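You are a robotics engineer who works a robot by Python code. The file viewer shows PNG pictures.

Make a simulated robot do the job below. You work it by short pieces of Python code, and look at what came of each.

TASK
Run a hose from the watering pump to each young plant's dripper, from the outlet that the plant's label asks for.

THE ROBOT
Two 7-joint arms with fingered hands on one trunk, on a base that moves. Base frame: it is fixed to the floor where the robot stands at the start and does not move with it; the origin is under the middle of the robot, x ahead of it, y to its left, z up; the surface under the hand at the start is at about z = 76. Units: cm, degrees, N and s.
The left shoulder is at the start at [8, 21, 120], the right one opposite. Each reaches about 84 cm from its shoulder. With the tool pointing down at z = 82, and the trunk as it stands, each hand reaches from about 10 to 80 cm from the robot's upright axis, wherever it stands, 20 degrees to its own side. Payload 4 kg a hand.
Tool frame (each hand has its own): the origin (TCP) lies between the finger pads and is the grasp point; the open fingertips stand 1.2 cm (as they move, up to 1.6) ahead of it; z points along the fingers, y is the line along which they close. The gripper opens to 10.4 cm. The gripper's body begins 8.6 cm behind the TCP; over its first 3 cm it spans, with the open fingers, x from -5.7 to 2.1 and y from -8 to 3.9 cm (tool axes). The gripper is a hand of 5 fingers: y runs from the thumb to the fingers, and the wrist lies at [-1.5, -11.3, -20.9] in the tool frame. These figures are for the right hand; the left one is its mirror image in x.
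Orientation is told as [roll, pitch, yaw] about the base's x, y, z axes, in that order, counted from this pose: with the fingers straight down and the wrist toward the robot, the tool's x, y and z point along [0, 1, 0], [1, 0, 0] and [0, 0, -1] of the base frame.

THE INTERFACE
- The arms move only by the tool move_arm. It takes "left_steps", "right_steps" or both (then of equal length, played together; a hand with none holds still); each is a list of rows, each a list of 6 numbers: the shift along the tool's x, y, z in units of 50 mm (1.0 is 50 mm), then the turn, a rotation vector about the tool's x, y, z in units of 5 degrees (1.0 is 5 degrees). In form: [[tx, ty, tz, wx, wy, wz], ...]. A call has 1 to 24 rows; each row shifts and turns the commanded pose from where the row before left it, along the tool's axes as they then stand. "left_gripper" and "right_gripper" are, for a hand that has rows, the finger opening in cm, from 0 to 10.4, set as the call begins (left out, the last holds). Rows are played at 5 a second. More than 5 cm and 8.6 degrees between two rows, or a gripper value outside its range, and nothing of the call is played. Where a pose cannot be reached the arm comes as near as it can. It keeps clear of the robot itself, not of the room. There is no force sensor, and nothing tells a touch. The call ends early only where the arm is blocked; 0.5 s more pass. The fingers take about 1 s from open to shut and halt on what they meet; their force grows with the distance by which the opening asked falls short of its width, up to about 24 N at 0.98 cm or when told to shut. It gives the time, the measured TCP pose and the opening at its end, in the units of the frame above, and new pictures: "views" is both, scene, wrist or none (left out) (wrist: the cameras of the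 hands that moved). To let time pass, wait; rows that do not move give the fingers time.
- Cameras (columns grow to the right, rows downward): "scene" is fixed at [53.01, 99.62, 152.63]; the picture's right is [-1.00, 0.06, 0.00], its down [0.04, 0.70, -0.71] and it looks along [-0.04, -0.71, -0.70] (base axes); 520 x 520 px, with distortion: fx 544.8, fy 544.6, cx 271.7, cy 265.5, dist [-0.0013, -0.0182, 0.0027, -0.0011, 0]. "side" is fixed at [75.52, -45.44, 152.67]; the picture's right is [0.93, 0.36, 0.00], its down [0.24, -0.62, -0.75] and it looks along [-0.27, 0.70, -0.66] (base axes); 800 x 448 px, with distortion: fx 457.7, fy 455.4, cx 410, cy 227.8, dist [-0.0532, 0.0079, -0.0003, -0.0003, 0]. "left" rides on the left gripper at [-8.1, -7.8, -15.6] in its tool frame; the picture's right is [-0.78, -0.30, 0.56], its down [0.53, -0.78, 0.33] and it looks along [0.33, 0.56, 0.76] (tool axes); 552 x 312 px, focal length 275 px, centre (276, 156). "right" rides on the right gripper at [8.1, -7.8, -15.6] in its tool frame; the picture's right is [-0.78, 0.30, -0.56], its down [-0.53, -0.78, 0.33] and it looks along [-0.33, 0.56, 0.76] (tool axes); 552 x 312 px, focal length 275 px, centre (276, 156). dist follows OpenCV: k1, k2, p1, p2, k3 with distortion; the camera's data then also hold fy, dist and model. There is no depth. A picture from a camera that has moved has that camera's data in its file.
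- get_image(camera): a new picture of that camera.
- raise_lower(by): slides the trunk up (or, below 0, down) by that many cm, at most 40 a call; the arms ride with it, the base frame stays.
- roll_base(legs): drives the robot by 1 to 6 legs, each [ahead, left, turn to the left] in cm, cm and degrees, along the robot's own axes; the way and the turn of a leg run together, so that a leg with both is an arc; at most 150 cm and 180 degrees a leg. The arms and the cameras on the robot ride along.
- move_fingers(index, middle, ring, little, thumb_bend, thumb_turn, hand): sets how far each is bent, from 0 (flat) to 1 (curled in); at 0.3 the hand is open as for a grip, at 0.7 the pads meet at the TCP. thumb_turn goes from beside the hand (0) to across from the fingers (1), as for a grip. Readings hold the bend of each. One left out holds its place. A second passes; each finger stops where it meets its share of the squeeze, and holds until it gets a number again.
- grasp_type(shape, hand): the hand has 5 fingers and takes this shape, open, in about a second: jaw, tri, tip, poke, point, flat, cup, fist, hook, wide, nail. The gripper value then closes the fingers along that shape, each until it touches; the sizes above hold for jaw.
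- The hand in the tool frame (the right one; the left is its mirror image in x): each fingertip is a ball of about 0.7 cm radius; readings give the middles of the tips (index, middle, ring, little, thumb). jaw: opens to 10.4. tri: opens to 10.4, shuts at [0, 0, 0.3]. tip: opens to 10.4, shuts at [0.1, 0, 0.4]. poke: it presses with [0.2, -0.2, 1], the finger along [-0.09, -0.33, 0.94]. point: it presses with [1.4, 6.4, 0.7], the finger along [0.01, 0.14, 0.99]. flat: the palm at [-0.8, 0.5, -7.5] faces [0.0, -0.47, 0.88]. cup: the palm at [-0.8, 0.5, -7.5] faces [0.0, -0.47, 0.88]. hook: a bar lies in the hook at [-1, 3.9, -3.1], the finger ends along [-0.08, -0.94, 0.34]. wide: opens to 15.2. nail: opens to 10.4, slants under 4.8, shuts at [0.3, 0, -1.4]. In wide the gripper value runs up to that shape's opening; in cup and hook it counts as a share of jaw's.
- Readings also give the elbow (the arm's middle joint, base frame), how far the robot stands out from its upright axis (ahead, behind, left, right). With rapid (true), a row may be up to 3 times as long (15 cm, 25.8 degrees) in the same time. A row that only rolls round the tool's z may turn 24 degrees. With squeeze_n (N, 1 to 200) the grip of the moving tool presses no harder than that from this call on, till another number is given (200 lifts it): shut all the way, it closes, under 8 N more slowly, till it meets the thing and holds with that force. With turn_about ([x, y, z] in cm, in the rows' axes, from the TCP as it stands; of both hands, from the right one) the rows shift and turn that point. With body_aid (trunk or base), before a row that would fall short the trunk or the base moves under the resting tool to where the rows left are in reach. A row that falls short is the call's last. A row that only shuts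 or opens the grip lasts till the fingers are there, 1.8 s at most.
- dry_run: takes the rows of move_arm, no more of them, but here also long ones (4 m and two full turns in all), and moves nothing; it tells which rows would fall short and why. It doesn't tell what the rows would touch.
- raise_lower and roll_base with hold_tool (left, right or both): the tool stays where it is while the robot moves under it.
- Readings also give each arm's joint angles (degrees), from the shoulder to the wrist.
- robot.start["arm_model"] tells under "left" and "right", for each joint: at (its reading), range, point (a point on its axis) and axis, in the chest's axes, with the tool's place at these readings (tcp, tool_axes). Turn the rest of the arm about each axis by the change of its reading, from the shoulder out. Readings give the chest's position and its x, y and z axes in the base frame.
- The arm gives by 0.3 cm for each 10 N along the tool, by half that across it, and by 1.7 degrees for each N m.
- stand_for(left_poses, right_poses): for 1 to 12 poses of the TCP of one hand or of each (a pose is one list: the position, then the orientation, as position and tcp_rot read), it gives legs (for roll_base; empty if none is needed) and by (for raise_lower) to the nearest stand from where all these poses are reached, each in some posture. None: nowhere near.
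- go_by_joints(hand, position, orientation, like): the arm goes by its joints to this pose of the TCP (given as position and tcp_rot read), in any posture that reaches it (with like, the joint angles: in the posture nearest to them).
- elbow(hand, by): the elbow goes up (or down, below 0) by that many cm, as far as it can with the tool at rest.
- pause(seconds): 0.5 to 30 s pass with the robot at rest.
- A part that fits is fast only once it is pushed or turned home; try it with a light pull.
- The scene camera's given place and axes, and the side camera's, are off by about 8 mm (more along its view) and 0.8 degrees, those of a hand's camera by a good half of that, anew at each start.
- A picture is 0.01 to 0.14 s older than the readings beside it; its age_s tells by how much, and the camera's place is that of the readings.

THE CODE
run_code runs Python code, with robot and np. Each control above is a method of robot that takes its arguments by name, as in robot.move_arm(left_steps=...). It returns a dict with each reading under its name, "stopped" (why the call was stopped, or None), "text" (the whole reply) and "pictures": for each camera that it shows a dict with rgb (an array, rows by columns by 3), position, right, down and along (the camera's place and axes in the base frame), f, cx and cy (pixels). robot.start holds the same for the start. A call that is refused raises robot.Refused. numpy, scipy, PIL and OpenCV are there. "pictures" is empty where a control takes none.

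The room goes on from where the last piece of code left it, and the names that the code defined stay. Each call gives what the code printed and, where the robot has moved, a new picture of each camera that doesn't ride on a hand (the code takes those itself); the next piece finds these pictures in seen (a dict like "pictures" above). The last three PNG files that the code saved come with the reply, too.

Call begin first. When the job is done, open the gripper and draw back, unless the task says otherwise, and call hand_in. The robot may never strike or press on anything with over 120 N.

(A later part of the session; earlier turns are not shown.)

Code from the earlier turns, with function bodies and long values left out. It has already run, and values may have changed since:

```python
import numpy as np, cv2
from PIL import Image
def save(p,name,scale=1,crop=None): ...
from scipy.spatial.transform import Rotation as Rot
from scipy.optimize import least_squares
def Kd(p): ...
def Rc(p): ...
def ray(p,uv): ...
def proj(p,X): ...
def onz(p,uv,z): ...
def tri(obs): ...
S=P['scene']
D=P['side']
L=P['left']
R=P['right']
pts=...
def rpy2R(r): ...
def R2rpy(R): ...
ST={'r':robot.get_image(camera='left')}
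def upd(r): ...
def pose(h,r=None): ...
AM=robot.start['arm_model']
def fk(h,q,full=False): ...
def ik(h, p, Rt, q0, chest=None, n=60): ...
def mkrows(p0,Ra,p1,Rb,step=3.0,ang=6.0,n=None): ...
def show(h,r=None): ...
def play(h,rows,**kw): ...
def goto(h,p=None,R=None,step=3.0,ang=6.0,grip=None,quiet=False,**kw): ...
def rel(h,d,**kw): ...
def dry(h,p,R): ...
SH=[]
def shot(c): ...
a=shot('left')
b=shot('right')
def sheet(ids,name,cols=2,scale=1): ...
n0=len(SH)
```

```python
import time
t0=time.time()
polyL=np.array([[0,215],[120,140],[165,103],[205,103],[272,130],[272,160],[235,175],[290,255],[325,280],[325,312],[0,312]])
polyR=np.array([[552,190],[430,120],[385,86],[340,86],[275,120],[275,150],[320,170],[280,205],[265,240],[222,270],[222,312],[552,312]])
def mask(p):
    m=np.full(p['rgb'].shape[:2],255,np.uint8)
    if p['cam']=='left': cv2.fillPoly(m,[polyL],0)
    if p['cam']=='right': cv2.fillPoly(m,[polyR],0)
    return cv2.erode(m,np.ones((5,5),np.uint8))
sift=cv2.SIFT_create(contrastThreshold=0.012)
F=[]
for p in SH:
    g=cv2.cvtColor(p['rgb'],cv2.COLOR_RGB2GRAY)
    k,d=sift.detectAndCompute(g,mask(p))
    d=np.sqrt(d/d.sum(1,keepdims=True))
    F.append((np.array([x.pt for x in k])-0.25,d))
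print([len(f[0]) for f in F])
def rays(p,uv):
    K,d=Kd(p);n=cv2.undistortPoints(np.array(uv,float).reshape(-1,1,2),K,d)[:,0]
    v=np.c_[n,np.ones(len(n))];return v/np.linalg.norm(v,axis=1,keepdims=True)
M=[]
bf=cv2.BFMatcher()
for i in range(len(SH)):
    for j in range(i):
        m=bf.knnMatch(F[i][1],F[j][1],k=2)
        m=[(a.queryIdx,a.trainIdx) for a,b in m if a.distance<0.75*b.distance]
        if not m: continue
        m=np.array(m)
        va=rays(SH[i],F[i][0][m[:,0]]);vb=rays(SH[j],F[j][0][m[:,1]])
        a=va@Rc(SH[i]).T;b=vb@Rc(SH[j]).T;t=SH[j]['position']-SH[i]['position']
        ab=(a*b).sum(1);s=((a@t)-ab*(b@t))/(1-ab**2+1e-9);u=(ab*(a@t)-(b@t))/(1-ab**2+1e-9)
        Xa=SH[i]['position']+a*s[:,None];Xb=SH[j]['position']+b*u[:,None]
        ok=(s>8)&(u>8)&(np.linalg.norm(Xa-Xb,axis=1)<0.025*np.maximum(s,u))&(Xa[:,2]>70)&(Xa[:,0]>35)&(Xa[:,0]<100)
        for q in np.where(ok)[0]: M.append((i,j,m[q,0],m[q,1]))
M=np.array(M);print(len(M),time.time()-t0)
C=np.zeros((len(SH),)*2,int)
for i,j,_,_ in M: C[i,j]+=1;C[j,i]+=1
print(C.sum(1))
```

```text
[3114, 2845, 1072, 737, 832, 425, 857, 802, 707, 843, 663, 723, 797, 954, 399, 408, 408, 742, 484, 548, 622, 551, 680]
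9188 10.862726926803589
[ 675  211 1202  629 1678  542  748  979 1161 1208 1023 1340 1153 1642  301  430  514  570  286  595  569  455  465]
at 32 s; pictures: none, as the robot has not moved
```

```python
par={}
def find(x):
    while par.setdefault(x,x)!=x:
        par[x]=par[par[x]];x=par[x]
    return x
def key(i,a): return (int(i),)+tuple(np.round(F[i][0][a],2))
for i,j,a,b in M: par[find(key(i,a))]=find(key(j,b))
tr={}
for x in list(par): tr.setdefault(find(x),[]).append(x)
TR=[t for t in tr.values() if len(set(x[0] for x in t))==len(t) and (len(t)>=3 or any(x[0]<2 for x in t))]
print(len(TR))
cams=['scene','side','left','right']
NS=len(SH)
def setup(TR):
    global oi,ot,ov,of
    oi=np.array([x[0] for t in TR for x in t]);ot=np.array([k for k,t in enumerate(TR) for x in t])
    uv=np.array([x[1:] for t in TR for x in t]);ov=np.zeros((len(oi),3));of=np.zeros(len(oi))
    for i in range(NS):
        s=oi==i
        if s.any(): ov[s]=rays(SH[i],uv[s]);of[s]=SH[i]['f']
RC=np.array([Rc(p) for p in SH]);PC=np.array([p['position'] for p in SH]);CI=np.array([cams.index(p['cam']) for p in SH])
def poses(x):
    c=x[:24].reshape(4,6)[CI].copy()
    if len(x)>24: c[2:]+=x[24:].reshape(-1,6)
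    return PC+np.einsum('nij,nj->ni',RC,c[:,:3]),RC@Rot.from_rotvec(np.radians(c[:,3:])).as_matrix()
def resid(x,w,ret=False):
    p,Rr=poses(x);o=p[oi];v=np.einsum('nij,nj->ni',Rr[oi],ov)
    Mx=np.eye(3)-v[:,:,None]*v[:,None,:];nt=ot.max()+1
    ww=w**2*(of/dist0)**2
    A=np.stack([np.bincount(ot,ww*Mx[:,a,b],nt) for a in range(3) for b in range(3)],1).reshape(-1,3,3)
    Mo=np.einsum('nij,nj->ni',Mx,o);b=np.stack([np.bincount(ot,ww*Mo[:,a],nt) for a in range(3)],1)
    X=np.linalg.solve(A+1e-9*np.eye(3),b[...,None])[...,0]
    Xc=np.einsum('nji,nj->ni',Rr[oi],X[ot]-o)
    e=(Xc[:,:2]/Xc[:,2:]-ov[:,:2]/ov[:,2:])*of[:,None]
    if ret: return e,X,Xc[:,2]
    pr=[x[:24]/0.7]
    if len(x)>24: pr.append(x[24:]/np.tile([.07,.07,.07,.1,.1,.1],NS-2))
    return np.r_[(e*w[:,None]).ravel()/0.6,np.concatenate(pr)]
setup(TR);dist0=np.full(len(oi),50.);x=np.zeros(24);w=np.ones(len(oi))
for it,s in enumerate([6,3,1.5,1,0.7,0.7,0.7]):
    if it==3: x=np.r_[x,np.zeros(6*(NS-2))]
    for _ in range(3):
        e,X,dd=resid(x,w,True);dist0=np.clip(dd,10,200);w=1/np.sqrt(1+(np.linalg.norm(e,axis=1)/s)**2)**1.5
    x=least_squares(resid,x,args=(w,),max_nfev=4).x
    print(np.median(np.linalg.norm(resid(x,w,True)[0],axis=1)))
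print(x[:24].reshape(4,6));print(x[24:].reshape(-1,6))
e,X,dd=resid(x,w,True)
z=X[(X[:,0]>42)&(X[:,0]<60)&(X[:,1]>-10)&(X[:,1]<60)];print(np.percentile(z[:,2],[10,25,50,75,90]))
print([ (i,(oi==i).sum(),np.median(np.linalg.norm(e[oi==i],axis=1)).round(2)) for i in range(4)])
```

```text
881
0.6770405450099317
0.6416212880236918
0.5678187547469067
0.2724759906200643
0.22412826670931552
0.21832358557574666
0.21619000008396239
[[-0.57 -0.19  0.62 -1.46  0.22  0.17]
 [-0.35 -0.36  0.27 -0.3  -0.55 -0.26]
 [-0.08 -0.13 -0.55 -0.05  0.34 -0.12]
 [ 0.4   0.6  -0.26  0.04 -0.37 -0.02]]
[[ 0.01  0.02 -0.06 -0.03  0.03 -0.01]
 [ 0.01 -0.02  0.01  0.03  0.03 -0.  ]
 [ 0.02 -0.04  0.08  0.   -0.02  0.06]
 [-0.01 -0.01  0.09 -0.05  0.05  0.07]
 [ 0.02 -0.02  0.11  0.02  0.04 -0.03]
 [ 0.05  0.06 -0.03 -0.08 -0.05  0.07]
 [-0.06 -0.01  0.08  0.03 -0.04 -0.11]
 [ 0.04 -0.    0.02 -0.04 -0.01  0.01]
 [ 0.05  0.04 -0.12 -0.04  0.07 -0.02]
 [-0.02 -0.02  0.    0.09  0.04  0.02]
 [-0.08  0.   -0.02  0.01 -0.06  0.05]
 [-0.03 -0.02 -0.07  0.05 -0.   -0.04]
 [-0.01  0.02 -0.03  0.07  0.   -0.2 ]
 [-0.03 -0.04 -0.1   0.03 -0.11  0.08]
 [-0.07 -0.02 -0.07  0.03 -0.07  0.06]
 [ 0.01 -0.03  0.04  0.04 -0.03 -0.01]
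 [ 0.03 -0.    0.   -0.01  0.02  0.05]
 [ 0.   -0.01  0.12  0.    0.07 -0.02]
 [ 0.09  0.02 -0.04 -0.03  0.13 -0.02]
 [-0.03  0.04 -0.02 -0.06 -0.07 -0.02]
 [-0.    0.05 -0.01 -0.06 -0.02  0.02]]
[75.84 75.89 75.94 75.99 76.04]
[(0, np.int64(247), np.float64(0.14)), (1, np.int64(82), np.float64(0.26)), (2, np.int64(275), np.float64(0.26)), (3, np.int64(146), np.float64(0.24))]
at 32 s; pictures: none, as the robot has not moved
```

```python
XC={c:x[6*i:6*i+6].copy() for i,c in enumerate(cams)}
XBA=X.copy();TRBA=TR
pp,RR=poses(x)
def setcam(p,pos,Rr):
    p.setdefault('raw',(np.array(p['position']),Rc(p)))
    p['position']=pos;p['right'],p['down'],p['along']=Rr.T
HE={}
for h in ['left','right']:
    ids=[p['id'] for p in SH if p['cam']==h]
    t=np.array([(pp[i]-SH[i]['tcp'][0])@SH[i]['tcp'][1] for i in ids]);r=Rot.from_matrix([SH[i]['tcp'][1].T@RR[i] for i in ids])
    HE[h]=(t.mean(0),r.mean().as_matrix());print(h,t.mean(0),t.std(0),np.degrees((r*r.mean().inv()).as_rotvec()).std(0))
for i,p in enumerate(SH): setcam(p,pp[i],RR[i])
def corr(p,c):
    R_=Rc(p);pos=p['position']+R_@XC[c][:3];R_=R_@Rot.from_rotvec(np.radians(XC[c][3:])).as_matrix()
    if c in HE:
        tp,tR=p['tcp'];pos=(pos+tp+tR@HE[c][0])/2;R_=Rot.from_matrix([R_,tR@HE[c][1]]).mean().as_matrix()
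        tR2=R_@HE[c][1].T;p['tcp2']=(pos-tR2@HE[c][0],tR2)
    setcam(p,pos,R_)
def shot(c):
    p=robot.get_image(camera=c)['pictures'][c];p['cam']=c
    if c in('left','right'): p['tcp']=pose(c)
    corr(p,c);p['id']=len(SH);SH.append(p);return p
mp={id(S):SH[0],id(D):SH[1],id(L):SH[2],id(R):SH[3]}
W={}
for k,o in pts.items():
    W[k],e_=tri([(mp[id(p)],uv) for p,uv in o]);print(k,W[k],e_)
def crop(p,X,half=3.0,size=240,marks=(),lines=(),up=True):
    # virtual camera aimed at X, with world z up
    o=p['position'];a=np.array(X)-o;d=np.linalg.norm(a);a/=d
    r=np.cross(a,[0,0,1.]) if up is True else np.cross(a,up);r/=np.linalg.norm(r);dn=np.cross(a,r)
    f=size/2/half*d
    v={'position':o,'right':r,'down':dn,'along':a,'f':f,'cx':size/2,'cy':size/2,'cam':p['cam'],'id':p['id']}
    u,w_=np.meshgrid(np.arange(size),np.arange(size))
    Q=o+a+((u.ravel()-size/2)/f)[:,None]*r+((w_.ravel()-size/2)/f)[:,None]*dn
    Xc=(Q-o)@Rc(p);n=Xc[:,:2]/Xc[:,2:];K,dk=Kd(p);r2=(n**2).sum(1);s=1+dk[0]*r2+dk[1]*r2**2
    nx=n[:,0]*s+2*dk[2]*n[:,0]*n[:,1]+dk[3]*(r2+2*n[:,0]**2);ny=n[:,1]*s+dk[2]*(r2+2*n[:,1]**2)+2*dk[3]*n[:,0]*n[:,1]
    im=cv2.remap(p['rgb'],(nx*K[0,0]+K[0,2]).reshape(size,size).astype('f4'),(ny*K[1,1]+K[1,2]).reshape(size,size).astype('f4'),cv2.INTER_CUBIC)
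    v['rgb']=im.copy()
    im=np.clip(255*(im/255.)**0.75,0,255).astype('u1')
    for m in marks: cv2.circle(im,tuple(np.round(proj(v,m)).astype(int).tolist()),2,(0,255,255),-1)
    for l in lines: cv2.polylines(im,[np.round(proj(v,l)*8).astype(np.int32)],False,(0,255,255),1,cv2.LINE_AA,3)
    cv2.putText(im,str(p['id']),(3,15),0,0.5,(255,255,0),1)
    v['im']=im;return v
def vis(p,X,mg=6):
    if (np.array(X)-p['position'])@p['along']<3: return False
    u,v=proj(p,X);h,w_=p['rgb'].shape[:2]
    return mg<u<w_-mg and mg<v<h-mg and mask(p)[int(v),int(u)]>0
def tile(vs,name,cols=5):
    ims=[v['im'] for v in vs]
    while len(ims)%cols: ims.append(ims[0]*0)
    Image.fromarray(np.vstack([np.hstack(ims[i:i+cols]) for i in range(0,len(ims),cols)])).save(name)
for k,nm in [('weekly','a.png'),('dmon','b.png'),('shortA','c.png')]:
    tile([crop(p,W[k],marks=[W[k]]) for p in SH if vis(p,W[k])],nm)
```

```text
left [ -8.2   -7.97 -16.  ] [0.06 0.08 0.1 ] [0.09 0.08 0.05]
right [  7.65  -8.3  -15.67] [0.1  0.08 0.06] [0.07 0.1  0.13]
daily [64.72 60.08 88.53] [[-0.7, 0.1], [-0.4, -0.0]]
weekly [65.65 54.01 88.56] [[-0.8, 0.3], [-0.3, -0.3], [0.4, -0.0]]
monthly [66.61 47.73 88.36] [[-1.0, 0.3], [-0.6, -0.2], [0.2, -0.1]]
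dmon [69.93 25.26 89.8 ] [[-0.2, 0.0], [-0.1, -0.0]]
dfla [73.63 -0.43 89.79] [[-0.8, -0.1], [-0.5, -0.4], [-0.1, 0.6]]
longA [55.38 64.74 76.83] [[-0.9, 0.4], [-0.6, -0.1], [-0.1, -0.2]]
longB [65.49 -5.38 76.96] [[-0.1, -0.1], [-0.4, 0.1], [-0.1, -0.3]]
shortA [41.17 38.7  76.84] [[-0.3, -0.2], [-0.5, 0.1], [-0.8, 0.0]]
shortB [48.31 -3.4  76.99] [[0.0, -0.2], [-0.3, 0.2], [-0.3, -0.5]]
at 32 s; pictures: a.png, b.png, c.png
```

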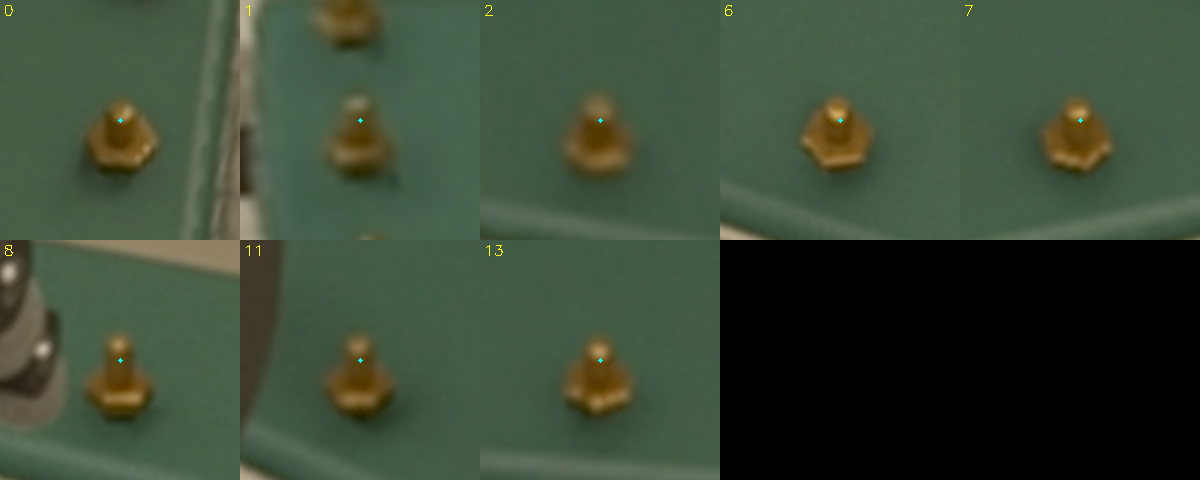

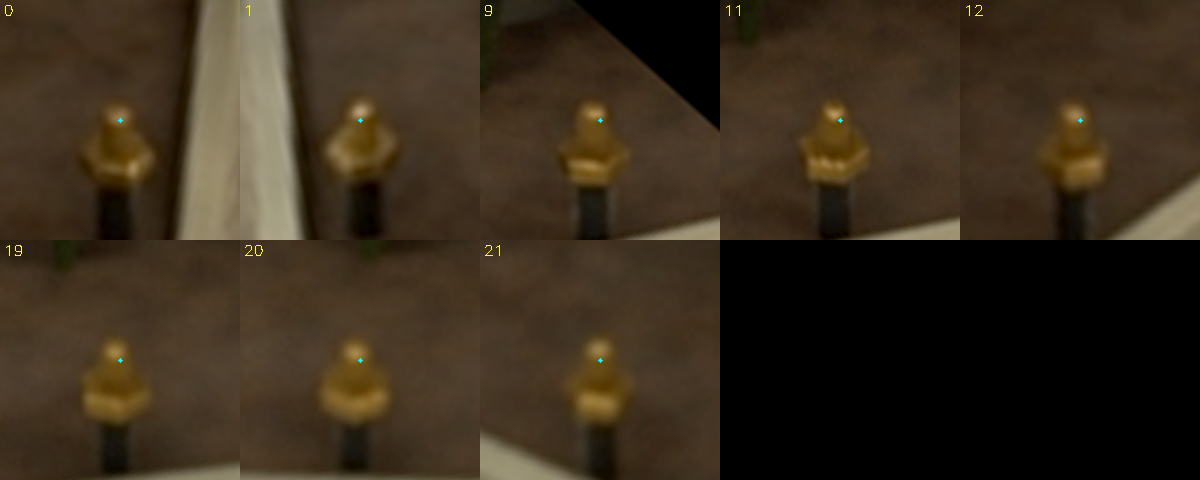

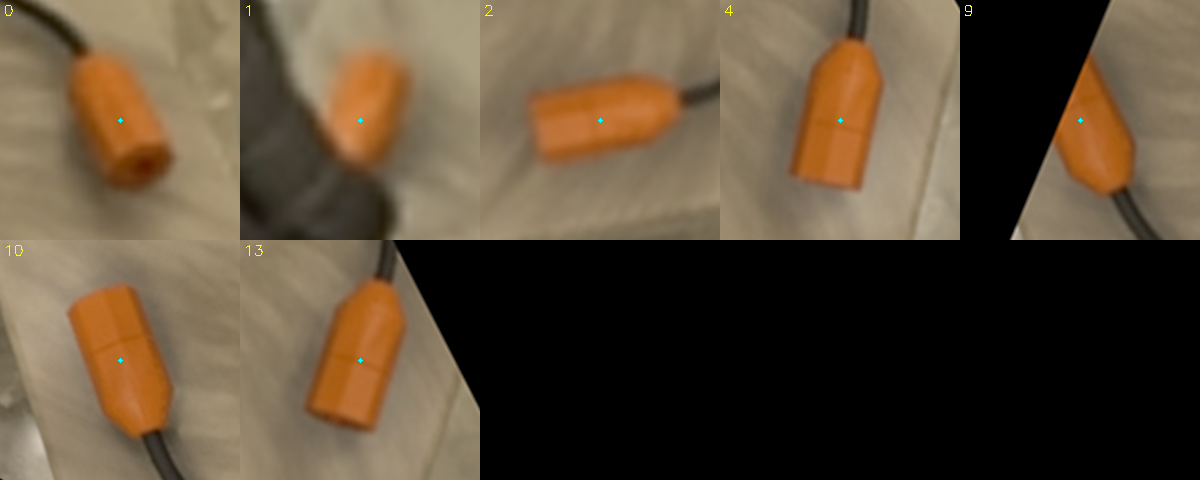

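```python
def basis(d):
    d=d/np.linalg.norm(d);a=np.cross(d,[0,0,1.]) if abs(d[2])<0.8 else np.cross(d,[1.,0,0]);a/=np.linalg.norm(a);return d,a,np.cross(d,a)
TH=np.linspace(0,2*np.pi,32,endpoint=False)
def ring(c,d,r,th=TH):
    d,a,b=basis(np.array(d,float));return c+r*(np.outer(np.cos(th),a)+np.outer(np.sin(th),b))
def pj(v,X):
    Xc=(X-v['position'])@np.array([v['right'],v['down'],v['along']]).T;return Xc[:,:2]/Xc[:,2:]*v['f']+[v['cx'],v['cy']]
def hull(uv): return uv[cv2.convexHull(uv.astype('f4'),returnPoints=False)[:,0]]
def sdf(poly,q):
    a=poly;b=np.roll(poly,-1,0);e=b-a;w_=q[:,None]-a[None]
    t=np.clip((w_*e).sum(2)/((e*e).sum(1)+1e-12),0,1);d=np.linalg.norm(w_-t[...,None]*e,axis=2).min(1)
    cr=e[None,:,0]*w_[...,1]-e[None,:,1]*w_[...,0];ins=(cr>=0).all(1)|(cr<=0).all(1)
    return np.where(ins,-d,d)
def contour(v,kind):
    im=cv2.GaussianBlur(v['rgb'].astype('f4'),(0,0),1.5);r,g,b=im[...,0],im[...,1],im[...,2]
    s=(r-g) if kind=='o' else (r+0.3*g-1.3*b if kind=='d' else r-0.55*g-0.45*b)
    n=s.shape[0];c=s[n//2-n//8:n//2+n//8,n//2-n//8:n//2+n//8]
    if kind=='o': fg=np.percentile(s[s>0.5*s.max()],30);bg=np.median(s)
    else: fg=np.percentile(c,55);bg=np.median(s)
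    m=(s>(fg+bg)/2).astype('u1')
    cs,_=cv2.findContours(m,cv2.RETR_EXTERNAL,cv2.CHAIN_APPROX_NONE)
    cs=[c for c in cs if len(c)>40]
    if not cs: return np.zeros((0,2))
    c=max(cs,key=lambda c:cv2.pointPolygonTest(c,(n/2,n/2),True))
    return c[::3,0].astype(float)
DIM=[0.9,2.9,3.8,0.4]
def conn_pts(m,d,dim=None):
    r,l1,l2,r2=dim if dim is not None else DIM
    return np.vstack([ring(m,d,r),ring(m-d*l1,d,r),ring(m-d*l2,d,r2)])
def dvec(az,el): az,el=np.radians([az,el]);return np.array([np.cos(el)*np.cos(az),np.cos(el)*np.sin(az),np.sin(el)])
def drawfit(v,polys,q):
    for u in q: cv2.circle(v['im'],(int(u[0]),int(u[1])),1,(255,0,255),-1)
    for p_ in polys: cv2.polylines(v['im'],[np.round(p_*8).astype(np.int32)],True,(0,255,255),1,cv2.LINE_AA,3)
def fit_lying(X0,az,shots,free=False):
    vs=[crop(p,X0,3.2) for p in shots];qs=[contour(v,'o') for v in vs]
    ws=[p['f']/v['f'] for p,v in zip(shots,vs)]
    def f(x):
        d=dvec(x[3],x[4]);P_=conn_pts(x[:3],d,x[5:] if free else None)
        return np.concatenate([sdf(hull(pj(v,P_)),q)*w_ for v,q,w_ in zip(vs,qs,ws)]+[[x[4]*0.5]])
    x0=np.r_[X0+dvec(az,0)*1.8,az,0]
    if free: x0=np.r_[x0,DIM]
    s=least_squares(f,x0,loss='cauchy',f_scale=0.5,diff_step=1e-5);x=s.x
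    for v,q in zip(vs,qs): drawfit(v,[hull(pj(v,conn_pts(x[:3],dvec(x[3],x[4]),x[5:] if free else None)))],q)
    return x,vs
allv=[]
CN={}
for k,az,ids in [('shortA',100,[0,2,4,10,13]),('shortB',-85,[0,1,3,5,18,22]),('longA',95,[0,1,2,6,13,12]),('longB',-85,[1,5,14,15,16,18,22])]:
    x_,vs=fit_lying(W[k],az,[SH[i] for i in ids],True);print(k,x_);allv+=vs;CN[k]=x_
tile(allv,'a.png',6)
def nip_parts(t,dim):
    rn,hn,rh,hh,ph=dim;Z=np.array([0,0,1.])
    a=np.vstack([ring(t,Z,rn*0.55),ring(t-Z*0.12,Z,rn*0.87),ring(t-Z*0.3,Z,rn),ring(t-Z*hn,Z,rn)])
    th=np.radians(ph+60*np.arange(6));b=np.vstack([ring(t-Z*hn,Z,rh,th),ring(t-Z*(hn+hh),Z,rh,th)])
    return a,b
NP={};allv=[]
for k in ['daily','weekly','dmon','dfla']:
    shots=[p for p in SH if vis(p,W[k],12) and vis(p,W[k]-[0,0,1.5],12)]
    vs=[crop(p,W[k]-[0,0,0.8],2.4,200) for p in shots];qs=[contour(v,'d' if k in('dmon','dfla') else 'p') for v in vs];ws=[p['f']/v['f'] for p,v in zip(shots,vs)]
    def f(x):
        a,b=nip_parts(x[:3],x[3:])
        return np.concatenate([np.minimum(sdf(hull(pj(v,a)),q),sdf(hull(pj(v,b)),q))*w_ for v,q,w_ in zip(vs,qs,ws) if len(q)])
    s=min([least_squares(f,np.r_[W[k]+[0,0,0.4],0.37,1.4,0.9,0.5,ph],loss='cauchy',f_scale=0.4,diff_step=1e-5) for ph in (8,38)],key=lambda s:s.cost);print(k,s.x);NP[k]=s.x
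    for v,q in zip(vs,qs): drawfit(v,[hull(pj(v,a)) for a in nip_parts(s.x[:3],s.x[3:])],q)
    allv+=vs
tile(allv,'b.png',7)
```

```text
shortA [ 40.92  40.24  77.19 100.08   2.77   0.87   2.71   3.49   0.42]
shortB [ 48.63  -4.92  76.87 -79.61  -4.3    0.88   2.75   3.51   0.41]
longA [55.06 66.21 77.17 98.36 -0.21  0.89  2.66  3.47  0.45]
longB [ 65.79  -6.85  76.86 -79.61  -4.54   0.91   2.67   3.49   0.46]
daily [ 64.7   60.19  88.31   0.81   0.71   0.28 -35.82  23.01]
weekly [65.62 54.05 89.18  0.35  1.2   0.86  0.49 36.83]
dmon [69.96 25.4  90.26  0.39  1.28  0.86  0.5  35.79]
dfla [ 73.72  -0.36  90.23   0.39   1.21   0.84   0.57 -14.97]
at 32 s; pictures: a.png, b.png
```

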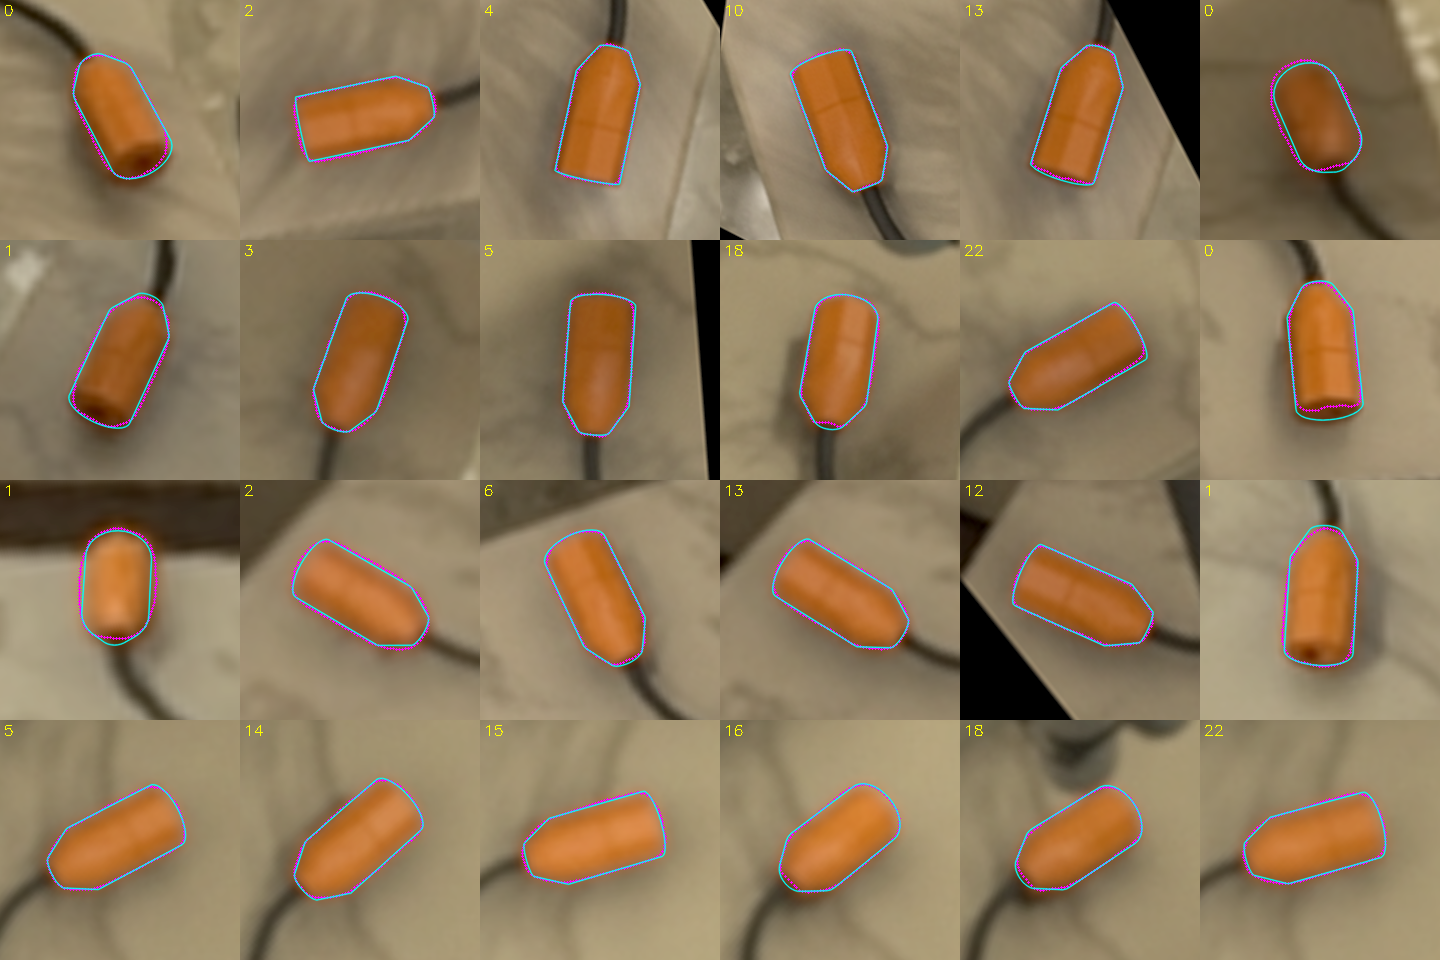

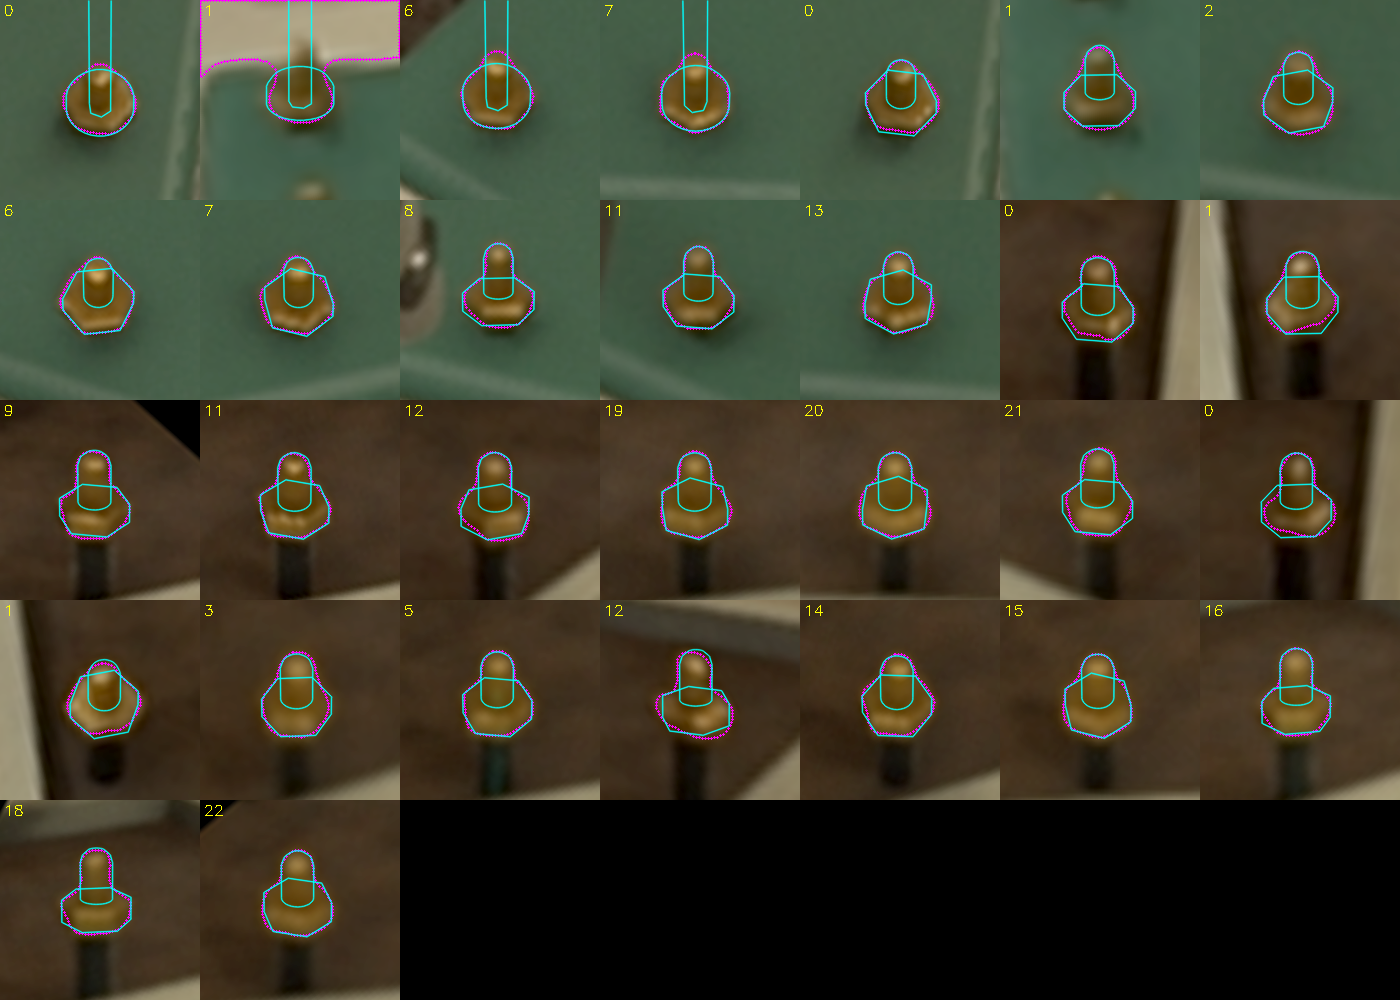

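```python
DIM=[0.885,2.70,3.49,0.43]
NT={'daily':np.array([64.70,60.19,89.18]),'weekly':NP['weekly'][:3].copy(),'dmon':NP['dmon'][:3].copy(),'dfla':NP['dfla'][:3].copy()}
Z6=[[0.]*6]
def grip(h,g,n=1,**kw):
    r=upd(robot.move_arm(**{h+'_steps':Z6*n,h+'_gripper':g},**kw));return r
def fing(h): r=ST['r'];print(h,r[h+'_shape'],r[h+'_finger_gap'],r[h+'_bend'],r[h+'_fingertips'])
goto('left',[46,48,98],[-40,0,0])
vs=[];ids=[]
for sh in ['tri','nail','tip']:
    upd(robot.grasp_type(shape=sh,hand='left'));fing('left')
    for g in [4.0,1.8]:
        grip('left',g,3);fing('left')
    ids.append(shot('left')['id'])
    vs+=[crop(shot(c),pose('left')[0]+[0,2,2],9,400) for c in ['scene','side']]
tile(vs[0::2]+vs[1::2],'a.png',3);sheet(ids,'b.png',2,1.3)
```

```text
left [46.06, 47.97, 98.02] [-39.6, 0.0, -0.1] gap 10.36 q [73.6, 55.4, -32.9, 61.5, 80.4, -96.9, -16.6] stop None
left tri 10.21 [0.31, 0.3, 0.93, 0.92, 0.3, 0.97] [[-0.85, 5.79, 0.28], [0.86, 5.93, 0.37], [2.48, -0.7, -5.22], [3.52, -0.94, -5.61], [-0.01, -5.93, 0.26]]
left tri 4.0 [0.55, 0.54, 0.95, 0.96, 0.55, 1.0] [[-0.91, 2.68, 0.33], [0.88, 2.69, 0.34], [2.5, -0.86, -5.53], [3.75, -0.8, -6.11], [0.01, -2.78, 0.21]]
left tri 1.82 [0.63, 0.64, 0.95, 0.96, 0.63, 1.0] [[-0.91, 1.68, 0.38], [0.87, 1.57, 0.25], [2.48, -0.68, -5.49], [3.52, -0.79, -6.25], [-0.01, -1.7, 0.34]]
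left nail 9.81 [0.31, 0.91, 0.95, 0.96, 0.34, 0.97] [[-0.12, 5.76, 0.29], [0.96, -0.47, -4.37], [2.48, -0.68, -5.49], [3.52, -0.79, -6.25], [0.02, -5.75, 0.13]]
left nail 4.05 [0.65, 0.93, 0.95, 0.96, 0.43, 1.0] [[-0.13, 2.66, -1.4], [0.92, -0.38, -4.67], [2.48, -0.68, -5.49], [3.52, -0.79, -6.25], [-0.13, -2.88, -1.51]]
left nail 1.84 [0.73, 0.93, 0.95, 0.96, 0.5, 1.0] [[-0.27, 1.51, -1.38], [0.92, -0.38, -4.67], [2.48, -0.68, -5.49], [3.63, -0.79, -6.1], [-0.23, -1.71, -1.49]]
left tip 9.22 [0.33, 0.93, 0.95, 0.96, 0.33, 0.97] [[-0.03, 5.65, 0.28], [0.92, -0.38, -4.67], [2.48, -0.68, -5.49], [3.63, -0.79, -6.1], [-0.03, -5.8, 0.13]]
left tip 3.96 [0.54, 0.93, 0.95, 0.96, 0.54, 1.0] [[0.01, 2.78, 0.4], [0.92, -0.38, -4.67], [2.48, -0.68, -5.49], [3.67, -0.77, -6.24], [-0.02, -2.83, 0.28]]
left tip 1.61 [0.63, 0.93, 0.95, 0.96, 0.63, 1.0] [[-0.09, 1.56, 0.4], [0.92, -0.38, -4.67], [2.48, -0.68, -5.49], [3.68, -0.72, -6.08], [-0.06, -1.72, 0.33]]
at 47 s; pictures: scene, side, a.png, b.png
```

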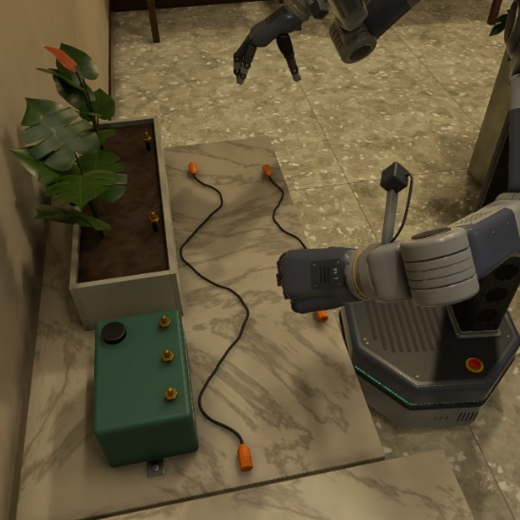

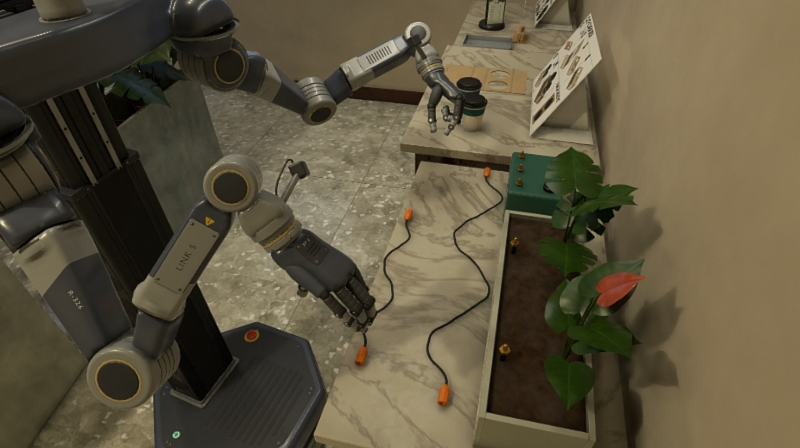

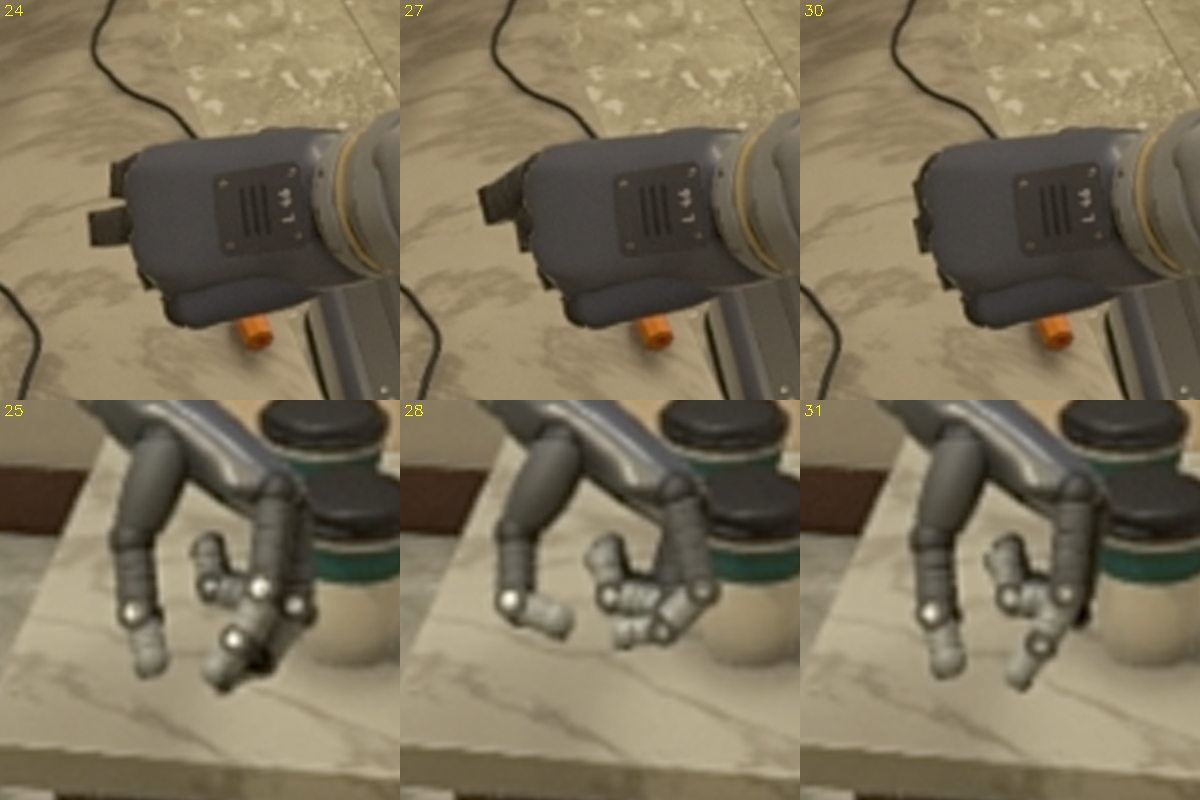

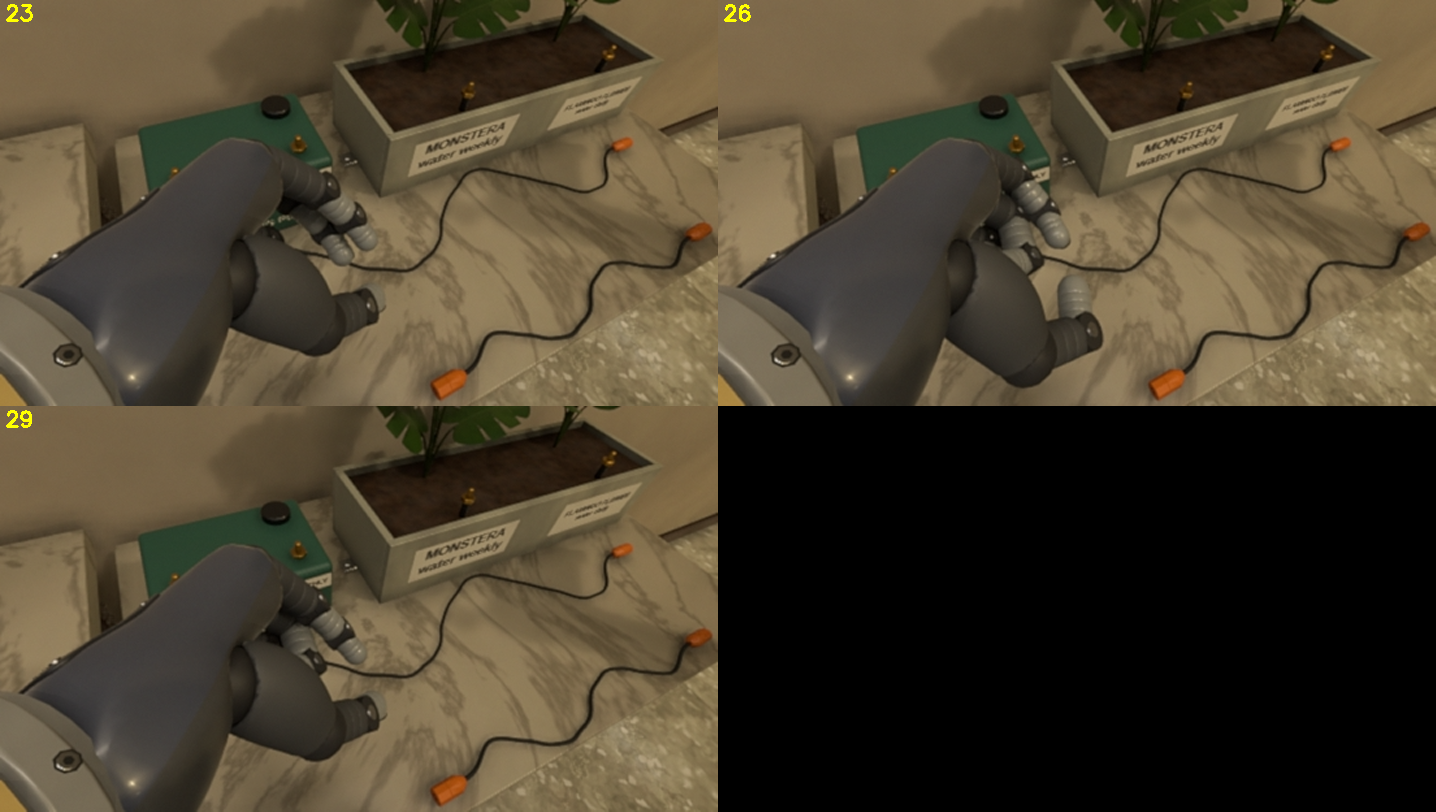

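```python
rng=np.random.default_rng(0)
def best(h,p,Rt,chest):
    out=[]
    for q0 in [ST['r'][h+'_joint angles'],AM[h]['at']]:
        q,e_,mg,pts_=ik(h,p,Rt,q0,chest,n=50)
        out.append((e_>0.1,-mg,e_,q,pts_))
    o=min(out,key=lambda o:(o[0],o[1] if not o[0] else o[2]))
    return ('X%.0f'%o[2]) if o[0] else '%d(e%d)'%(-o[1],o[4][3][2])
for ch in [([0.2,0.1,120],0),([0.2,0.1,110],0),([5,22,120],8),([5,22,110],8),([0,22,115],8)]:
    print(ch)
    for k,h,s in [('shortA','left',1),('longA','left',1),('shortB','right',-1),('longB','right',-1)]:
        print('  ',k,best(h,CN[k][:3],rpy2R([40*s,0,10]),ch),end='')
    print()
    for k,h,s in [('weekly','left',1),('daily','left',1),('dmon','right',-1),('dfla','right',-1)]:
        print('  ',k,[best(h,NT[k]+[0,0,1],rpy2R([-50*s,0,y*s]),ch) for y in (-20,0,20,40,60,80)])
```

```text
([0.2, 0.1, 120], 0)
   shortA 42(e90)   longA 34(e99)   shortB 24(e93)   longB 26(e102)
   weekly ['X50', 'X37', 'X22', '26(e103)', '50(e98)', '59(e95)']
   daily ['X56', 'X44', 'X27', 'X1', '35(e101)', '49(e97)']
   dmon ['X23', 'X14', '8(e107)', 'X8', 'X11', 'X21']
   dfla ['X14', '27(e102)', '47(e98)', '53(e97)', '46(e98)', '23(e103)']
([0.2, 0.1, 110], 0)
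   shortA 15(e85)   longA 47(e90)   shortB 13(e83)   longB 36(e94)
   weekly ['X48', 'X33', 'X7', '38(e95)', '56(e90)', '58(e88)']
   daily ['X55', 'X41', 'X23', '14(e100)', '46(e93)', '58(e90)']
   dmon ['X6', '12(e101)', '24(e98)', '10(e102)', 'X9', 'X25']
   dfla ['X14', '38(e95)', '56(e91)', '57(e90)', '45(e91)', '34(e95)']
([5, 22, 120], 8)
   shortA 35(e94)   longA 52(e93)   shortB 15(e101)   longB 55(e93)
   weekly ['X13', '37(e101)', '59(e96)', '66(e93)', '59(e92)', '52(e92)']
   daily ['X22', '22(e104)', '54(e97)', '62(e93)', '62(e92)', '58(e92)']
   dmon ['49(e98)', '64(e94)', '65(e93)', '57(e92)', '42(e93)', '30(e96)']
   dfla ['X1', '45(e99)', '59(e94)', '65(e92)', '61(e92)', '46(e92)']
([5, 22, 110], 8)
   shortA 7(e80)   longA 37(e85)   shortB 24(e91)   longB 41(e85)
   weekly ['2(e103)', '40(e94)', '52(e89)', '55(e86)', '49(e85)', '36(e84)']
   daily ['X15', '35(e96)', '48(e91)', '55(e87)', '52(e85)', '41(e84)']
   dmon ['44(e91)', '51(e87)', '51(e85)', '42(e85)', '31(e86)', '25(e88)']
   dfla ['20(e99)', '39(e91)', '47(e87)', '50(e85)', '44(e84)', '33(e85)']
([0, 22, 115], 8)
   shortA 15(e85)   longA 46(e92)   shortB 26(e91)   longB 51(e91)
   weekly ['X23', '21(e101)', '53(e95)', '67(e92)', '61(e90)', '48(e90)']
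   daily ['X30', 'X4', '44(e97)', '64(e93)', '64(e90)', '53(e90)']
   dmon ['34(e98)', '58(e93)', '64(e91)', '55(e90)', '42(e91)', '31(e95)']
   dfla ['X19', '30(e99)', '57(e93)', '62(e91)', '57(e90)', '44(e91)']
at 47 s; pictures: none, as the robot has not moved
```

```python
print('nb corner',tri([(SH[0],(443,450)),(SH[1],(401,143))]))
print('floor planter',onz(SH[1],(178,238),0),onz(SH[1],(228,170),0),onz(SH[1],(85,367),0),onz(SH[1],(120,305),0))
print('table edge',onz(SH[0],(384,457),76),onz(SH[0],(270,137),76),onz(SH[1],(420,161),76))
zz=tri([(SH[0],(443,450)),(SH[1],(401,143))])[0][2]
print('cup',onz(SH[1],(472,127),zz),'menu',onz(SH[1],(529,135),zz))
print('planter rim',tri([(SH[0],(176,270)),(SH[1],(505,211))]),tri([(SH[0],(158,117)),(SH[1],(476,417))]))
print('base',[onz(SH[0],u,25) for u in [(343,297),(382,261),(353,366),(406,403)]])
# hose lengths from the scene picture
sh=np.array([(812,262),(835,288),(850,312),(835,350),(821,380),(840,415),(895,447),(925,490),(915,535),(898,580),(915,607),(948,632)])/3+[0,90]
lg=np.array([(585,258),(610,282),(650,298),(666,335),(650,362),(600,410),(555,460),(543,490),(560,522),(630,578),(700,603),(735,645),(744,680),(715,750),(660,815),(610,900),(598,945),(620,983),(690,1018),(725,1055)])/3+[0,90]
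for a in (sh,lg):
    Q=np.array([onz(SH[0],u,76.2) for u in a]);print(np.linalg.norm(np.diff(Q,axis=0),axis=1).sum(),Q[:,:2].round(0).tolist())
```

```text
nb corner (array([27.8 , 66.61, 79.84]), [[-1.0, 0.4], [-0.5, -0.2]])
floor planter [-93.05  65.71   0.  ] [-107.95  123.89    0.  ] [-74.81  -5.64   0.  ] [-86.3   22.54   0.  ]
table edge [35.13 65.37 76.  ] [ 46.85 -18.66  76.  ] [34.84 64.8  76.  ]
cup [45.45 83.95 79.84] menu [63.46 85.66 79.84]
planter rim (array([65.62, 36.71, 87.08]), [[-0.6, 0.1], [-0.4, -0.0]]) (array([ 72.55, -12.06,  86.54]), [[0.5, -0.0], [0.7, 0.1]])
base [array([25.12, -8.1 , 25.  ]), array([ 10.06, -22.67,  25.  ]), array([26.11, 16.77, 25.  ]), array([14.15, 28.83, 25.  ])]
41.367979432122524 [[48.0, -2.0], [46.0, 2.0], [45.0, 4.0], [47.0, 9.0], [48.0, 12.0], [47.0, 16.0], [43.0, 19.0], [42.0, 23.0], [43.0, 27.0], [44.0, 31.0], [43.0, 33.0], [42.0, 36.0]]
79.76283003584922 [[65.0, -3.0], [63.0, -0.0], [60.0, 2.0], [59.0, 6.0], [60.0, 9.0], [63.0, 14.0], [66.0, 19.0], [67.0, 22.0], [66.0, 25.0], [61.0, 30.0], [57.0, 32.0], [55.0, 36.0], [54.0, 39.0], [56.0, 43.0], [59.0, 48.0], [62.0, 53.0], [62.0, 55.0], [61.0, 58.0], [57.0, 60.0], [56.0, 62.0]]
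at 47 s; pictures: none, as the robot has not moved
```

```python
upd(robot.grasp_type(shape='tip',hand='right'))
goto('right',[48,-24,100],[0,0,0],grip=4.0)
goto('left',[46,20,100],[0,0,0],grip=4.0)
r=upd(robot.roll_base(legs=[[1.0,25,9]]));print(r['text'])
a=shot('left');b=shot('right');sheet([a['id'],b['id']],'a.png',2,1.3)
```

```text
right [48.07, -24.13, 99.96] [0.4, 0.3, 0.4] gap 3.78 q [40.9, 41.4, -37.8, 114.5, 27.1, -106.8, 15.2] stop None
left [46.08, 19.95, 99.9] [-0.2, -0.1, 0.3] gap 3.75 q [49.8, 51.9, -60.1, 120.3, 35.4, -102.8, 37.1] stop None
t: 55.0
left_position: [41.32, 51.99, 99.9]
left_tcp_rot: [-0.3, -0.1, 9.4]
left_finger_gap: 3.75
left_shape: tip
left_bend: [0.54, 0.93, 0.95, 0.96, 0.55, 1.0]
left_fingertips: [[-0.02, 2.7, 0.34], [0.92, -0.38, -4.67], [2.48, -0.68, -5.49], [3.68, -0.72, -6.08], [0.02, -2.82, 0.35]]
left_joint angles: [49.9, 51.9, -60.1, 120.4, 35.5, -102.9, 37.1]
left_elbow: [13.68, 67.58, 100.7]
right_position: [50.45, 8.65, 99.9]
right_tcp_rot: [0.3, 0.4, 9.6]
right_finger_gap: 3.87
right_shape: tip
right_bend: [0.54, 0.93, 0.95, 0.96, 0.56, 1.0]
right_fingertips: [[-0.07, 2.72, 0.4], [-0.93, -0.35, -4.68], [-2.44, -0.69, -5.52], [-3.59, -0.84, -6.14], [-0.03, -2.72, 0.3]]
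right_joint angles: [40.9, 41.3, -38.0, 114.5, 26.9, -106.7, 15.2]
right_elbow: [25.58, -5.59, 96.7]
trunk travel left (down, up): [-57.6, 26.4]
robot x, y, heading: [-1.14, 25.08, 9.5]
stands out: [53.2, 27.0, 47.2, 40.7]
chest position: [-0.76, 24.94, 120.19]
chest axes: [[0.9873, 0.159, -0.0023], [-0.159, 0.9873, -0.0012], [0.0021, 0.0015, 1.0]]
at 55 s; pictures: scene, side, a.png
```

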